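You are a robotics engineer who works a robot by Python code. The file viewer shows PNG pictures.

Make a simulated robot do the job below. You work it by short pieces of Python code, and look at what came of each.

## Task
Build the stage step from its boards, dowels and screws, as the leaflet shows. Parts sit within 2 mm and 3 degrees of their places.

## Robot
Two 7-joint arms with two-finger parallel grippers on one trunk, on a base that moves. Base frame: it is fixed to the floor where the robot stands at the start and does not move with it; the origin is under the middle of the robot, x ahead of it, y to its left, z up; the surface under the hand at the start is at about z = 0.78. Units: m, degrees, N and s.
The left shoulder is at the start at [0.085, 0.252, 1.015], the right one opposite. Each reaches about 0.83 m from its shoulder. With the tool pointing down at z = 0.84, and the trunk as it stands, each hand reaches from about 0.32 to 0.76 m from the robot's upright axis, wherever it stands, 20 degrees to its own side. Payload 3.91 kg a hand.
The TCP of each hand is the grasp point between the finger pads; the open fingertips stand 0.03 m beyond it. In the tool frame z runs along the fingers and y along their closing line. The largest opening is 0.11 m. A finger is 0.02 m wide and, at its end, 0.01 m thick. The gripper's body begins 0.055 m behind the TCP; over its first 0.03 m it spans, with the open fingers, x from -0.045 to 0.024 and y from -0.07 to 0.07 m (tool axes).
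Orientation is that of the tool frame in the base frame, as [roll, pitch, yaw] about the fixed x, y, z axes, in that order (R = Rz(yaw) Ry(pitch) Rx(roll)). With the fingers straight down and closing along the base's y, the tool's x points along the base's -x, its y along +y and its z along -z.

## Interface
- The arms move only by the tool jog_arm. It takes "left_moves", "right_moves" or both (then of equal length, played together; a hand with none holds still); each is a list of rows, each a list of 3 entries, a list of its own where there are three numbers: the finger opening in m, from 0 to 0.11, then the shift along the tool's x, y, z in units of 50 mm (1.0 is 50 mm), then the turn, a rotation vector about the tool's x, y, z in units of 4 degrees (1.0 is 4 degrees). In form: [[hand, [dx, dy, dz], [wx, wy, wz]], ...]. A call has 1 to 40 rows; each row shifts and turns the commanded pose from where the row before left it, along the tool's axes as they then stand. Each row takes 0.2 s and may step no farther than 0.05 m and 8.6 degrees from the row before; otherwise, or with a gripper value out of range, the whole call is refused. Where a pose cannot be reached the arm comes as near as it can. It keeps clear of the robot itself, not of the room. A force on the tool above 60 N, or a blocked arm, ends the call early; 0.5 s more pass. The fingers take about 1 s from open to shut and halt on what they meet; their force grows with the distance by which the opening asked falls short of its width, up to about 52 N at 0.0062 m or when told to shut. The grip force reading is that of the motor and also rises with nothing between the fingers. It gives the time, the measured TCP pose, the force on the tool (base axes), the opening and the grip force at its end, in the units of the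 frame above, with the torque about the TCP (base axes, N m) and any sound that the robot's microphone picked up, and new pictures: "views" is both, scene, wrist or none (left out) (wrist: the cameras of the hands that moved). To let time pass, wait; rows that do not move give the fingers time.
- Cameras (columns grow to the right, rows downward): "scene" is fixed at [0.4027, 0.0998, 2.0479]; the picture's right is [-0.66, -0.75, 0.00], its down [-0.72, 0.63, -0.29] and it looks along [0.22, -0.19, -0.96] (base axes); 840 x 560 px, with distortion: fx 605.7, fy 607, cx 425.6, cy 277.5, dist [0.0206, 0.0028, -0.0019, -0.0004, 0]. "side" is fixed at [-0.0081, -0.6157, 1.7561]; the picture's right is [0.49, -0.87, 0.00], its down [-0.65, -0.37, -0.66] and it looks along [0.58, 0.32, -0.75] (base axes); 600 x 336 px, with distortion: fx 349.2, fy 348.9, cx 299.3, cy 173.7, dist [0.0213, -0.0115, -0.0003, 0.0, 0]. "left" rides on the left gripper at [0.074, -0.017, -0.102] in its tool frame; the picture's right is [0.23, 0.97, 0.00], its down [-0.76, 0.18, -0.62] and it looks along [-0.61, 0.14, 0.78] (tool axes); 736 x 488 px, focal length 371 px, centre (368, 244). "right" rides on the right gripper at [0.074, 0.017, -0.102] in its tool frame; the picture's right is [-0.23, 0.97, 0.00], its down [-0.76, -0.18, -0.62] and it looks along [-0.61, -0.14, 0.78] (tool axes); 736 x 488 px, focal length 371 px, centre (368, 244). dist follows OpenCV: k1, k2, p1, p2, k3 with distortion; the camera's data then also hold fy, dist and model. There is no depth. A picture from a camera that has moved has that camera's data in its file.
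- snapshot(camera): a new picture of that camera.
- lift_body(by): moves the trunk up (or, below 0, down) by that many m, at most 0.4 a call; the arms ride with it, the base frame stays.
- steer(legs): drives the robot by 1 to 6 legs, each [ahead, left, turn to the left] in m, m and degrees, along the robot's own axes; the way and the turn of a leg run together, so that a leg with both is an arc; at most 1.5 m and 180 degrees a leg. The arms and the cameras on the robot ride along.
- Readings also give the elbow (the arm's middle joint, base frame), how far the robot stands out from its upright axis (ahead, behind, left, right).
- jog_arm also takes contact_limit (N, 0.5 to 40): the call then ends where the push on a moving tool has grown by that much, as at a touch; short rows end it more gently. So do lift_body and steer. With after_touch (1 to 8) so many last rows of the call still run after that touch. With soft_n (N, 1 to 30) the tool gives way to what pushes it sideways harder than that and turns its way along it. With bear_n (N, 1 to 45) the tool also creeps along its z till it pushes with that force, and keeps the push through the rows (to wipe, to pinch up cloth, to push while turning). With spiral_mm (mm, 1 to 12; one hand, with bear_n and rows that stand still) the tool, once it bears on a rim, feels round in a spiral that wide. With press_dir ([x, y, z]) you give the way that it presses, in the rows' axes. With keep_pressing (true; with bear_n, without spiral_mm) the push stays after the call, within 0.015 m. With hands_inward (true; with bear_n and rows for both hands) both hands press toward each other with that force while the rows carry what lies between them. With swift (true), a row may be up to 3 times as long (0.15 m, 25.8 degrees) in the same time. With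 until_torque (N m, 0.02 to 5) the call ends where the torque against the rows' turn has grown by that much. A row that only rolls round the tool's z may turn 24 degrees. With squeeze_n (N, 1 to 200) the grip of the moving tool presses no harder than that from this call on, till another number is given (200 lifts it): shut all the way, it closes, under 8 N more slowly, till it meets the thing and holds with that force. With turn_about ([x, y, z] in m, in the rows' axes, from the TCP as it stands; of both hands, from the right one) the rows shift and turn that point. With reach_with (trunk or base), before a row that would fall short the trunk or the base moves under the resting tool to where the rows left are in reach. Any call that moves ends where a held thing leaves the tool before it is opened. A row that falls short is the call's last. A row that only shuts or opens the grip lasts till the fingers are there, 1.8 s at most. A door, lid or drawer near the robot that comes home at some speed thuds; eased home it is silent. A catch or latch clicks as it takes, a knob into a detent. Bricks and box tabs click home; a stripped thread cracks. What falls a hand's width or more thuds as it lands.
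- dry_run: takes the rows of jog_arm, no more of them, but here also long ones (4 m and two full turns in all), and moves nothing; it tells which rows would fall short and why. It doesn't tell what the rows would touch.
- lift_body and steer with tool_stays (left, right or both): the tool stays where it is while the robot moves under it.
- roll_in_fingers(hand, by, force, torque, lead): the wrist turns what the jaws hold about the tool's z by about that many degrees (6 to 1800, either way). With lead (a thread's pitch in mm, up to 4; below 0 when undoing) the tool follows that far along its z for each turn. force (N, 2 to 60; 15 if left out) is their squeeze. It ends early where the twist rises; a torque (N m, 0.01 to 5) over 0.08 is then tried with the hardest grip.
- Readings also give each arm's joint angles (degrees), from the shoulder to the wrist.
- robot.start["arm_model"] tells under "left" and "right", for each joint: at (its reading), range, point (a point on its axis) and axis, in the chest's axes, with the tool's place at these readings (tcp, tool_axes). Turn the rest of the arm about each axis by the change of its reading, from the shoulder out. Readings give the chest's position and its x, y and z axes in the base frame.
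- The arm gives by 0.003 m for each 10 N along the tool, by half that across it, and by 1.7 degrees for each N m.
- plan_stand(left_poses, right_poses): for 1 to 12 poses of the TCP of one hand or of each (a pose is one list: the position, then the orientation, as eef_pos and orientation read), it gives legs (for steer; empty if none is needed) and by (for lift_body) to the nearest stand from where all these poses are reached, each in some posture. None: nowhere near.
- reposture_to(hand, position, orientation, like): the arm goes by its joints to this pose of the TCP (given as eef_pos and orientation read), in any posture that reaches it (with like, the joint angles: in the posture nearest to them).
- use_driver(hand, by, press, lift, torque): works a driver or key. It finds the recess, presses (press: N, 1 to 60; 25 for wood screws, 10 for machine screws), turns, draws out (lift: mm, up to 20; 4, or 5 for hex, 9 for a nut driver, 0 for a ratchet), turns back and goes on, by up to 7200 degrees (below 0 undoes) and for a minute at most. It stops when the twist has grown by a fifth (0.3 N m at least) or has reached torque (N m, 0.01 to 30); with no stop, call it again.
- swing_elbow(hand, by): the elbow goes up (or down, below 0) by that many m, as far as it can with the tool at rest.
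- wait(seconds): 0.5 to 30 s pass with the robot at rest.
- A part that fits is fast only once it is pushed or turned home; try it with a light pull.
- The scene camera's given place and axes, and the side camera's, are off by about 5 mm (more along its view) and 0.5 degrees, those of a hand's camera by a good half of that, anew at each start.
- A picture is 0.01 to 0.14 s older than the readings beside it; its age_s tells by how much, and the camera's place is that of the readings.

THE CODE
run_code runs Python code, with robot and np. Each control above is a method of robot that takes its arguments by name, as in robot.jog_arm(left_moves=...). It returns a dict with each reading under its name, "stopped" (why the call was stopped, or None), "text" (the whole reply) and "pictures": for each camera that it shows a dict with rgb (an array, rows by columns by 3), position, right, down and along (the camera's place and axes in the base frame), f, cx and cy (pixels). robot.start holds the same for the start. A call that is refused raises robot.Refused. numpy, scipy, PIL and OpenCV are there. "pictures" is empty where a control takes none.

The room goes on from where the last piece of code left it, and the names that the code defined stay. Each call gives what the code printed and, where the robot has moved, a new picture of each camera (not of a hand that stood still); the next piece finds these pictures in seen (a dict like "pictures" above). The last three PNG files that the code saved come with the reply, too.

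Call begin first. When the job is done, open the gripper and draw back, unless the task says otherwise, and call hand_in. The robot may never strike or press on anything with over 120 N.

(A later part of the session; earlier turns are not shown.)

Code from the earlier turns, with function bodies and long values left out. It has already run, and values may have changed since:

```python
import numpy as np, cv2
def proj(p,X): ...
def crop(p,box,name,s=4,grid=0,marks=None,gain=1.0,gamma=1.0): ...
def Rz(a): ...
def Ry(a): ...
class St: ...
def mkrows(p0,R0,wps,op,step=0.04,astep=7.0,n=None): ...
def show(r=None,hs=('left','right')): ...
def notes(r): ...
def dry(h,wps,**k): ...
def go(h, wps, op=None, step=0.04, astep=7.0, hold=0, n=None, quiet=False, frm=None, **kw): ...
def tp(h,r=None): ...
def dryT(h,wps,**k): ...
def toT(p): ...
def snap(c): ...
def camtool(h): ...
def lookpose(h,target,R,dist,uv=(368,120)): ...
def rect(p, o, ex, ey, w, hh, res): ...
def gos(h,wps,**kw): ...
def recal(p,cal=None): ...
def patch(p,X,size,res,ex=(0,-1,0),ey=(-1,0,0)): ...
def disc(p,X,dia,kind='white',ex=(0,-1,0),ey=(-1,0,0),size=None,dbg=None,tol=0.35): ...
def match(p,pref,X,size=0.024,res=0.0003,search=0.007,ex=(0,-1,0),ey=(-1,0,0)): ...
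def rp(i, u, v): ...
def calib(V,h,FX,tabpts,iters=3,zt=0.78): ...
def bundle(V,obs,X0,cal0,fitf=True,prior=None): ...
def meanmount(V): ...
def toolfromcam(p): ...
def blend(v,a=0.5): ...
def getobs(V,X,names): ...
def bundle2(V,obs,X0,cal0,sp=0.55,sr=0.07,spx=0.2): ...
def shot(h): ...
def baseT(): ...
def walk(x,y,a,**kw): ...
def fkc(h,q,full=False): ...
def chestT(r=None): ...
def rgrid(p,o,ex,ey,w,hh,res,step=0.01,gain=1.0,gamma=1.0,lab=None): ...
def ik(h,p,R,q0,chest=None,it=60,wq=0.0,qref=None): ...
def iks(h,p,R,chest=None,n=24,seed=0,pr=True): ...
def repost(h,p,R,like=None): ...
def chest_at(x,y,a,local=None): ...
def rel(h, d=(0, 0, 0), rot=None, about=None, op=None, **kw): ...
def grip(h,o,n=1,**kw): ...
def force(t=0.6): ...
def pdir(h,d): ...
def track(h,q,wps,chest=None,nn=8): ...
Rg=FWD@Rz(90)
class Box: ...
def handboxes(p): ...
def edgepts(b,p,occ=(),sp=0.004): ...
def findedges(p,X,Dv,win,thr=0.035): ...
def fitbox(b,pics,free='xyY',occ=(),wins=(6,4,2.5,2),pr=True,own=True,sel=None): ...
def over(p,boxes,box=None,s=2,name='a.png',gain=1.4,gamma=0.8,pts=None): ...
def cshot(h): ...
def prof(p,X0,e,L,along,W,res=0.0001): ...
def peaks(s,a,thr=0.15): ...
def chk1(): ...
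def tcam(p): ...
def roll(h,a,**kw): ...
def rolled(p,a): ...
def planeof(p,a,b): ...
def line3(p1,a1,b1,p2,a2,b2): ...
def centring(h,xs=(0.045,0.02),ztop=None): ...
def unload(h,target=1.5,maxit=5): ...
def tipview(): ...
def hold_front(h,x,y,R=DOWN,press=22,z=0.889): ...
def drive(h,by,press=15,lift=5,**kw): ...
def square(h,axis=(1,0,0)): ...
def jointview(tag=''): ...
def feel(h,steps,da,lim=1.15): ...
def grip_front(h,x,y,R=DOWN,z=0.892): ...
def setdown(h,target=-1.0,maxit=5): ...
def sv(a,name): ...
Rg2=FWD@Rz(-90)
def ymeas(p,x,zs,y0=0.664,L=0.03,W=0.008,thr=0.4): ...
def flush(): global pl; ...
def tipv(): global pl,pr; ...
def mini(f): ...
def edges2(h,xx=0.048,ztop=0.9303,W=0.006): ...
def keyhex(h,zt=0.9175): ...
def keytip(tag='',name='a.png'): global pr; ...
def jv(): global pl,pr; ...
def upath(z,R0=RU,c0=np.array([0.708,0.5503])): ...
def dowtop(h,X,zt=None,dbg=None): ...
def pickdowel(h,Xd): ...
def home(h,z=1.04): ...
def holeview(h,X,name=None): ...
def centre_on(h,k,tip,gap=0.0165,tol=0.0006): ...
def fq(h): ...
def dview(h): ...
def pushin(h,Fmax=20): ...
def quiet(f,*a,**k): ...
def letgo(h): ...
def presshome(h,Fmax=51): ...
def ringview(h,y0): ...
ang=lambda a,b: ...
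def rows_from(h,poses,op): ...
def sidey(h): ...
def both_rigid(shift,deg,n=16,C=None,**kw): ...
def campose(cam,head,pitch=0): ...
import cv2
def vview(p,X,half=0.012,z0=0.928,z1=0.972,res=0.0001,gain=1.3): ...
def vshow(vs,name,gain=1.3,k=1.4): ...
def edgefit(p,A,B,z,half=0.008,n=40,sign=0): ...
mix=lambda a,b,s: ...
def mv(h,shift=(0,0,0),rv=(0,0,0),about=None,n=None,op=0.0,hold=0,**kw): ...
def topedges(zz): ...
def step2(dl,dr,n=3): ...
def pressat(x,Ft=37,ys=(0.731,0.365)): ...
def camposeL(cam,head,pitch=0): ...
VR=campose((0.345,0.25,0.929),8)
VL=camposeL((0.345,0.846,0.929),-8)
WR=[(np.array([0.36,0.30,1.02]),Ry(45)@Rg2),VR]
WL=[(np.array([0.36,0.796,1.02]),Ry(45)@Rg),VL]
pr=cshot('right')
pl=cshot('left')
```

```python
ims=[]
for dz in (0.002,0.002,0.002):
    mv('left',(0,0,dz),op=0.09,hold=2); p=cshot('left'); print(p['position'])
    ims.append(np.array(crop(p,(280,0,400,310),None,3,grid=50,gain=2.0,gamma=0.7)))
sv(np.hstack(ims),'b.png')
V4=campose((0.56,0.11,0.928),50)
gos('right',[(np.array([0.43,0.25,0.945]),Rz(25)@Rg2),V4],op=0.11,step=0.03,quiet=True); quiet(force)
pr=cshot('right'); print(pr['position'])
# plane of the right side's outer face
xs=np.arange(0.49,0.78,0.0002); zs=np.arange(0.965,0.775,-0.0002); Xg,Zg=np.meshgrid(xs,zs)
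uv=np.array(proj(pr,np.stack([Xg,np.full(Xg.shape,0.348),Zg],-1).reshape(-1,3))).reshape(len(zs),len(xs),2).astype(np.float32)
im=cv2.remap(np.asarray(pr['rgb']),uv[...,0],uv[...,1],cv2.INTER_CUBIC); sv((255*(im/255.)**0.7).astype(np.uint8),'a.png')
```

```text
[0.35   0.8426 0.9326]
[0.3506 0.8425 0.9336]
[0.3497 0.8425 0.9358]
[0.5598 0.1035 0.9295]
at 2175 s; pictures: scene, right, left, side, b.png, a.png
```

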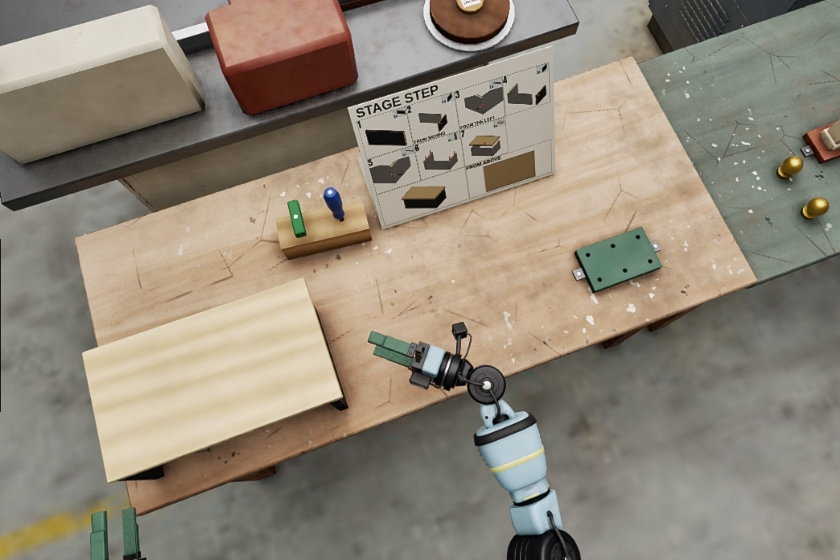

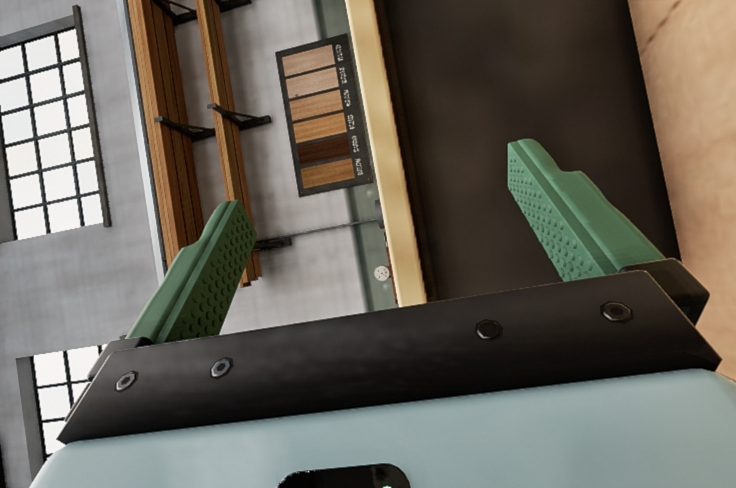

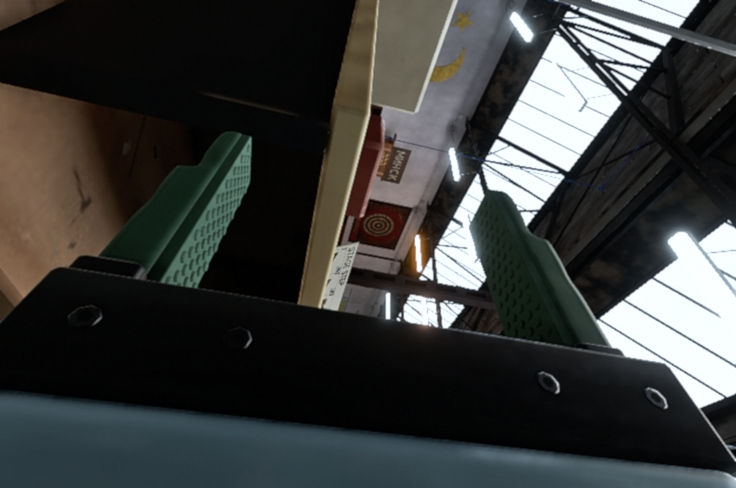

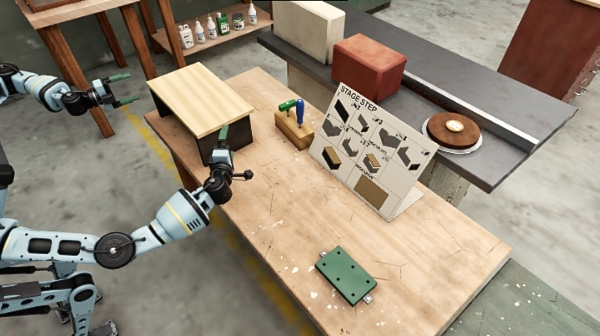

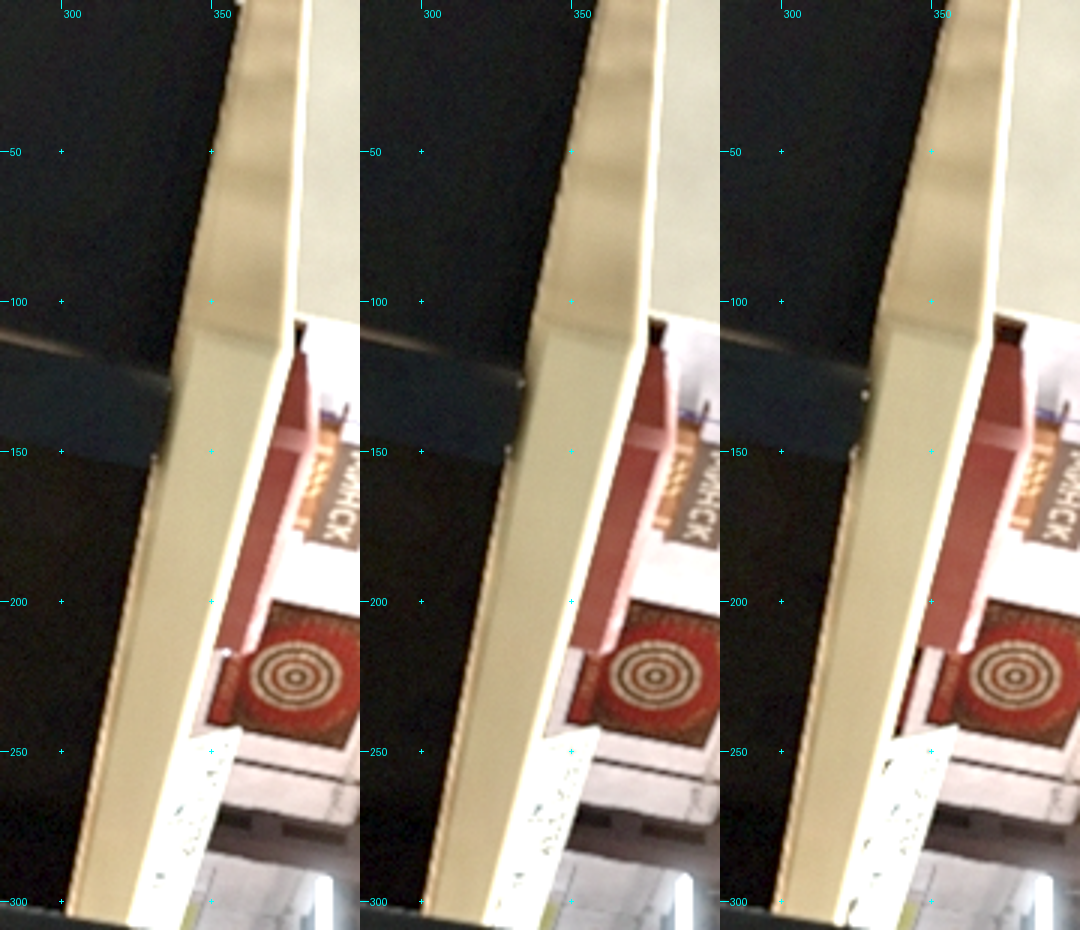

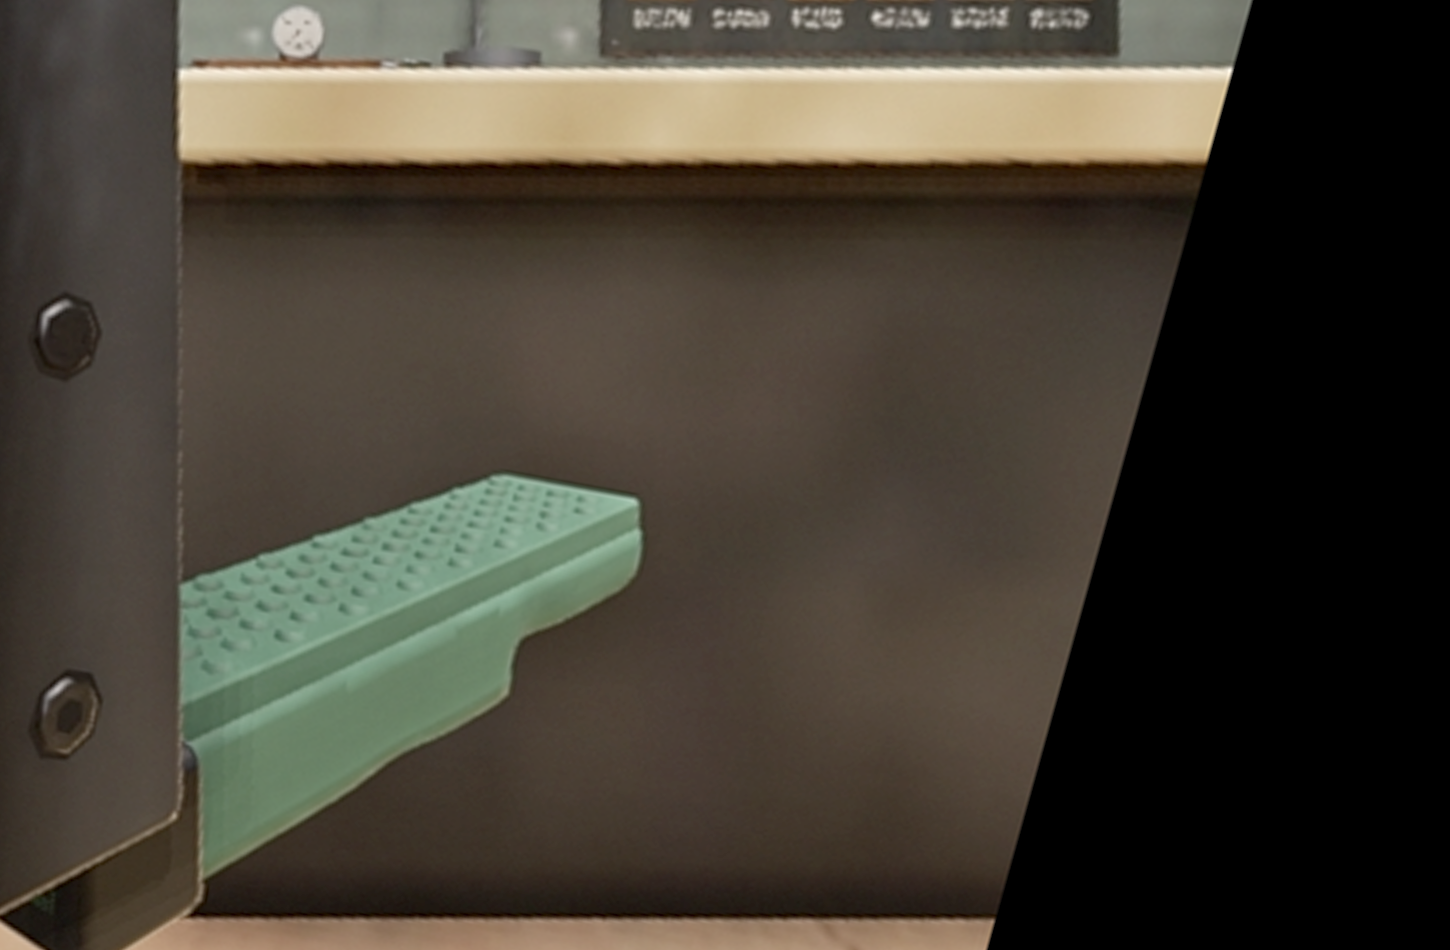

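```python
def sideview(p,y,x0=0.62,x1=0.77,flip=False):
    xs=np.arange(x0,x1,0.00025); zs=np.arange(0.965,0.77,-0.00025); Xg,Zg=np.meshgrid(xs,zs)
    uv=np.array(proj(p,np.stack([Xg,np.full(Xg.shape,y),Zg],-1).reshape(-1,3))).reshape(len(zs),len(xs),2).astype(np.float32)
    im=cv2.remap(np.asarray(p['rgb']),uv[...,0],uv[...,1],cv2.INTER_CUBIC); return (255*(im/255.)**0.55).astype(np.uint8)
V5=campose((0.56,0.13,0.925),28); V6=camposeL((0.56,0.966,0.925),-28)
gos('right',[V5],op=0.11,step=0.03,quiet=True)
WL=[(np.array([0.43,0.85,0.95]),Rz(-20)@Rg),V6]
print(V6[0],dryT('left',WL,step=0.1,astep=15))
gos('left',WL,op=0.11,step=0.03,quiet=True); quiet(force)
pr=cshot('right'); pl=cshot('left')
sv(np.hstack([sideview(pr,0.348),sideview(pl,0.748)]),'a.png')
```

```text
[0.6153 0.8528 0.942 ] every row is in reach
at 2179 s; pictures: scene, right, left, side, a.png
```

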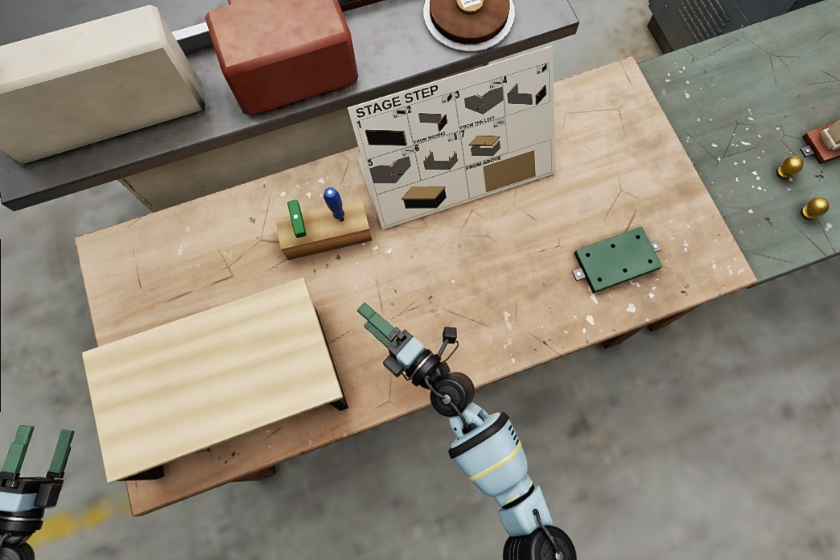

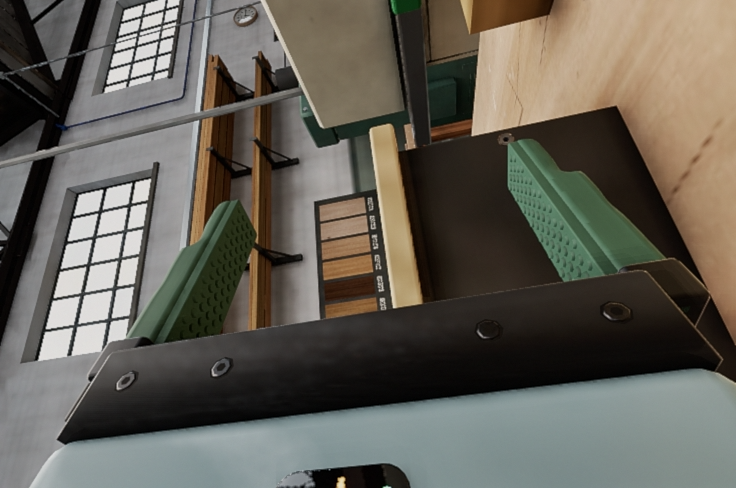

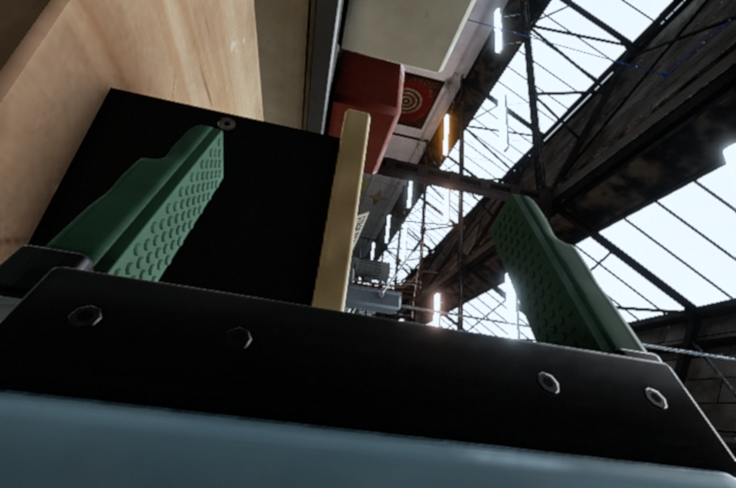

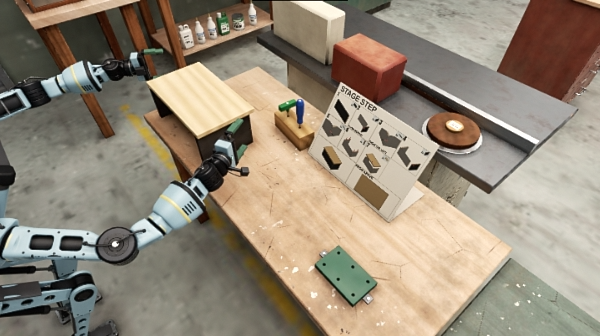

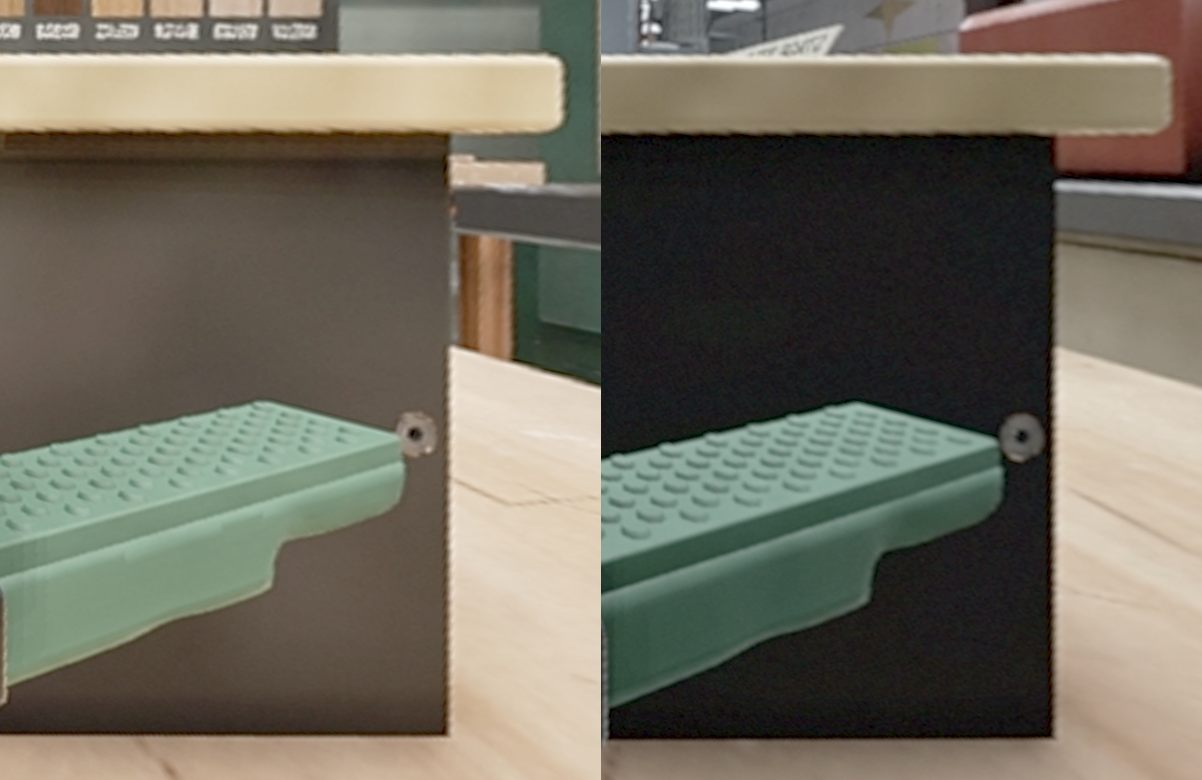

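```python
gos('left',[(np.array([0.43,0.87,0.97]),Rz(-15)@Rg),(np.array([0.35,0.82,1.03]),Ry(45)@Rg)],op=0.09,step=0.03,quiet=True)
gos('right',[(np.array([0.43,0.22,0.97]),Rz(15)@Rg2),(np.array([0.35,0.27,1.03]),Ry(45)@Rg2)],op=0.09,step=0.03,quiet=True)
walk(-0.33,0.548,0); force(); show()
ps=snap('scene'); sv(crop(ps,(60,160,400,540),None,3,grid=1000),'a.png')
```

```text
base [-0.335   0.5491  0.3   ] None ['stops so far: 1, the hardest at 117 N']
left F [-0.   0.3  0. ] M [0.02 0.02 0.02] right F [-0.3  0.   0. ] M [ 0.03 -0.02  0.01]
left T [0.2187 0.8186 1.0277] z [ 0.707 -0.001 -0.707] y [0.707 0.001 0.707] F_T [-0.4  0.2 -0.5] M_T [0.02 0.02 0.02] w 0.0898 gf 0.1 q [152.6, 60.2, -94.6, 121.4, 72.2, -77.7, -26.7]
right T [0.2197 0.2662 1.0309] z [ 0.707  0.006 -0.707] y [-0.707  0.001 -0.707] F_T [-0.1 -0.5 -0.2] M_T [ 0.03 -0.02  0.01] w 0.09 gf 0.0 q [155.0, 61.8, -96.5, 121.6, 73.4, -77.1, -27.6]
  t 2188.3 stopped None base [-0.1163, 0.6328, -20.7] trunk [-0.274, 0.24] ['left_mean force: [0.07, 0.27, 0.0]', 'right_mean force: [-0.25, 0.11, 0.01]', 'stops so far: 1, the hardest at 117 N']
at 2188 s; pictures: scene, right, left, side, a.png
```

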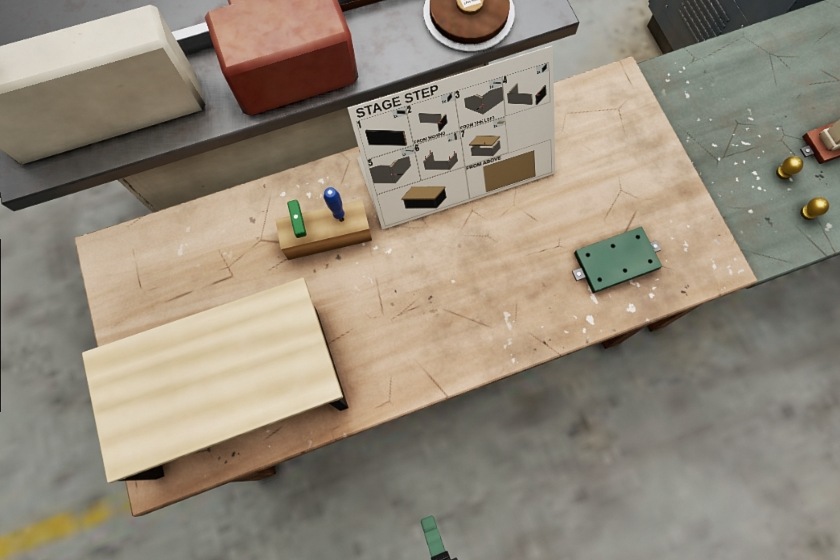

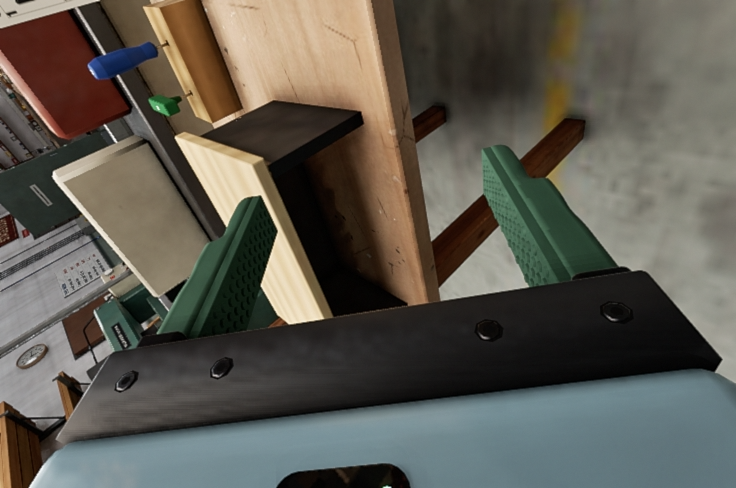

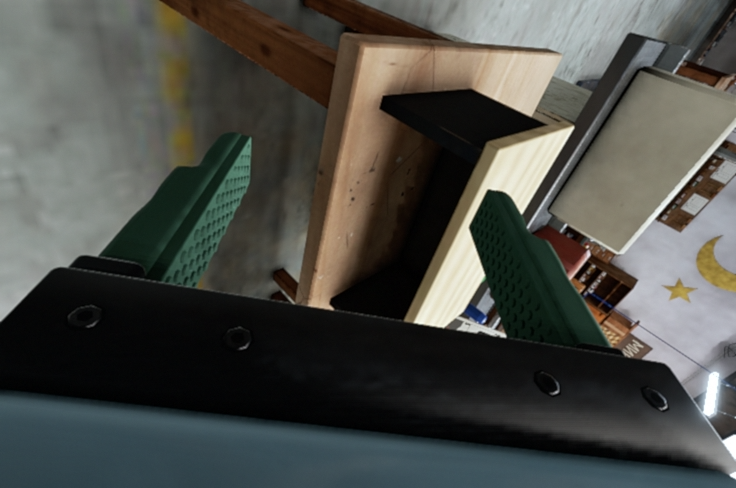

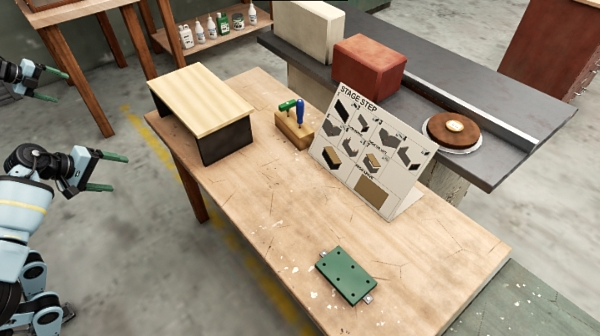

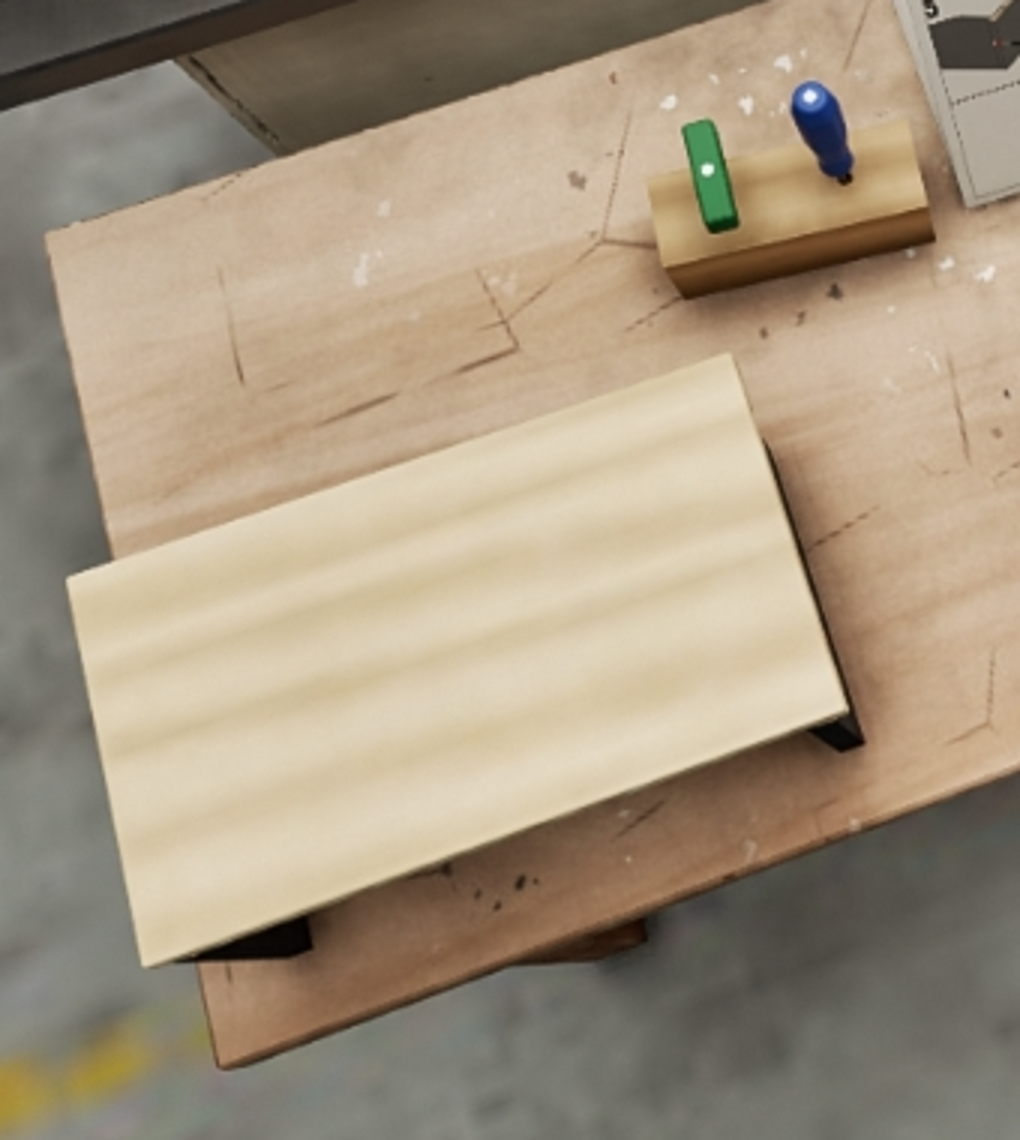

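Request:
hand_in()

```text
Handed in.
```

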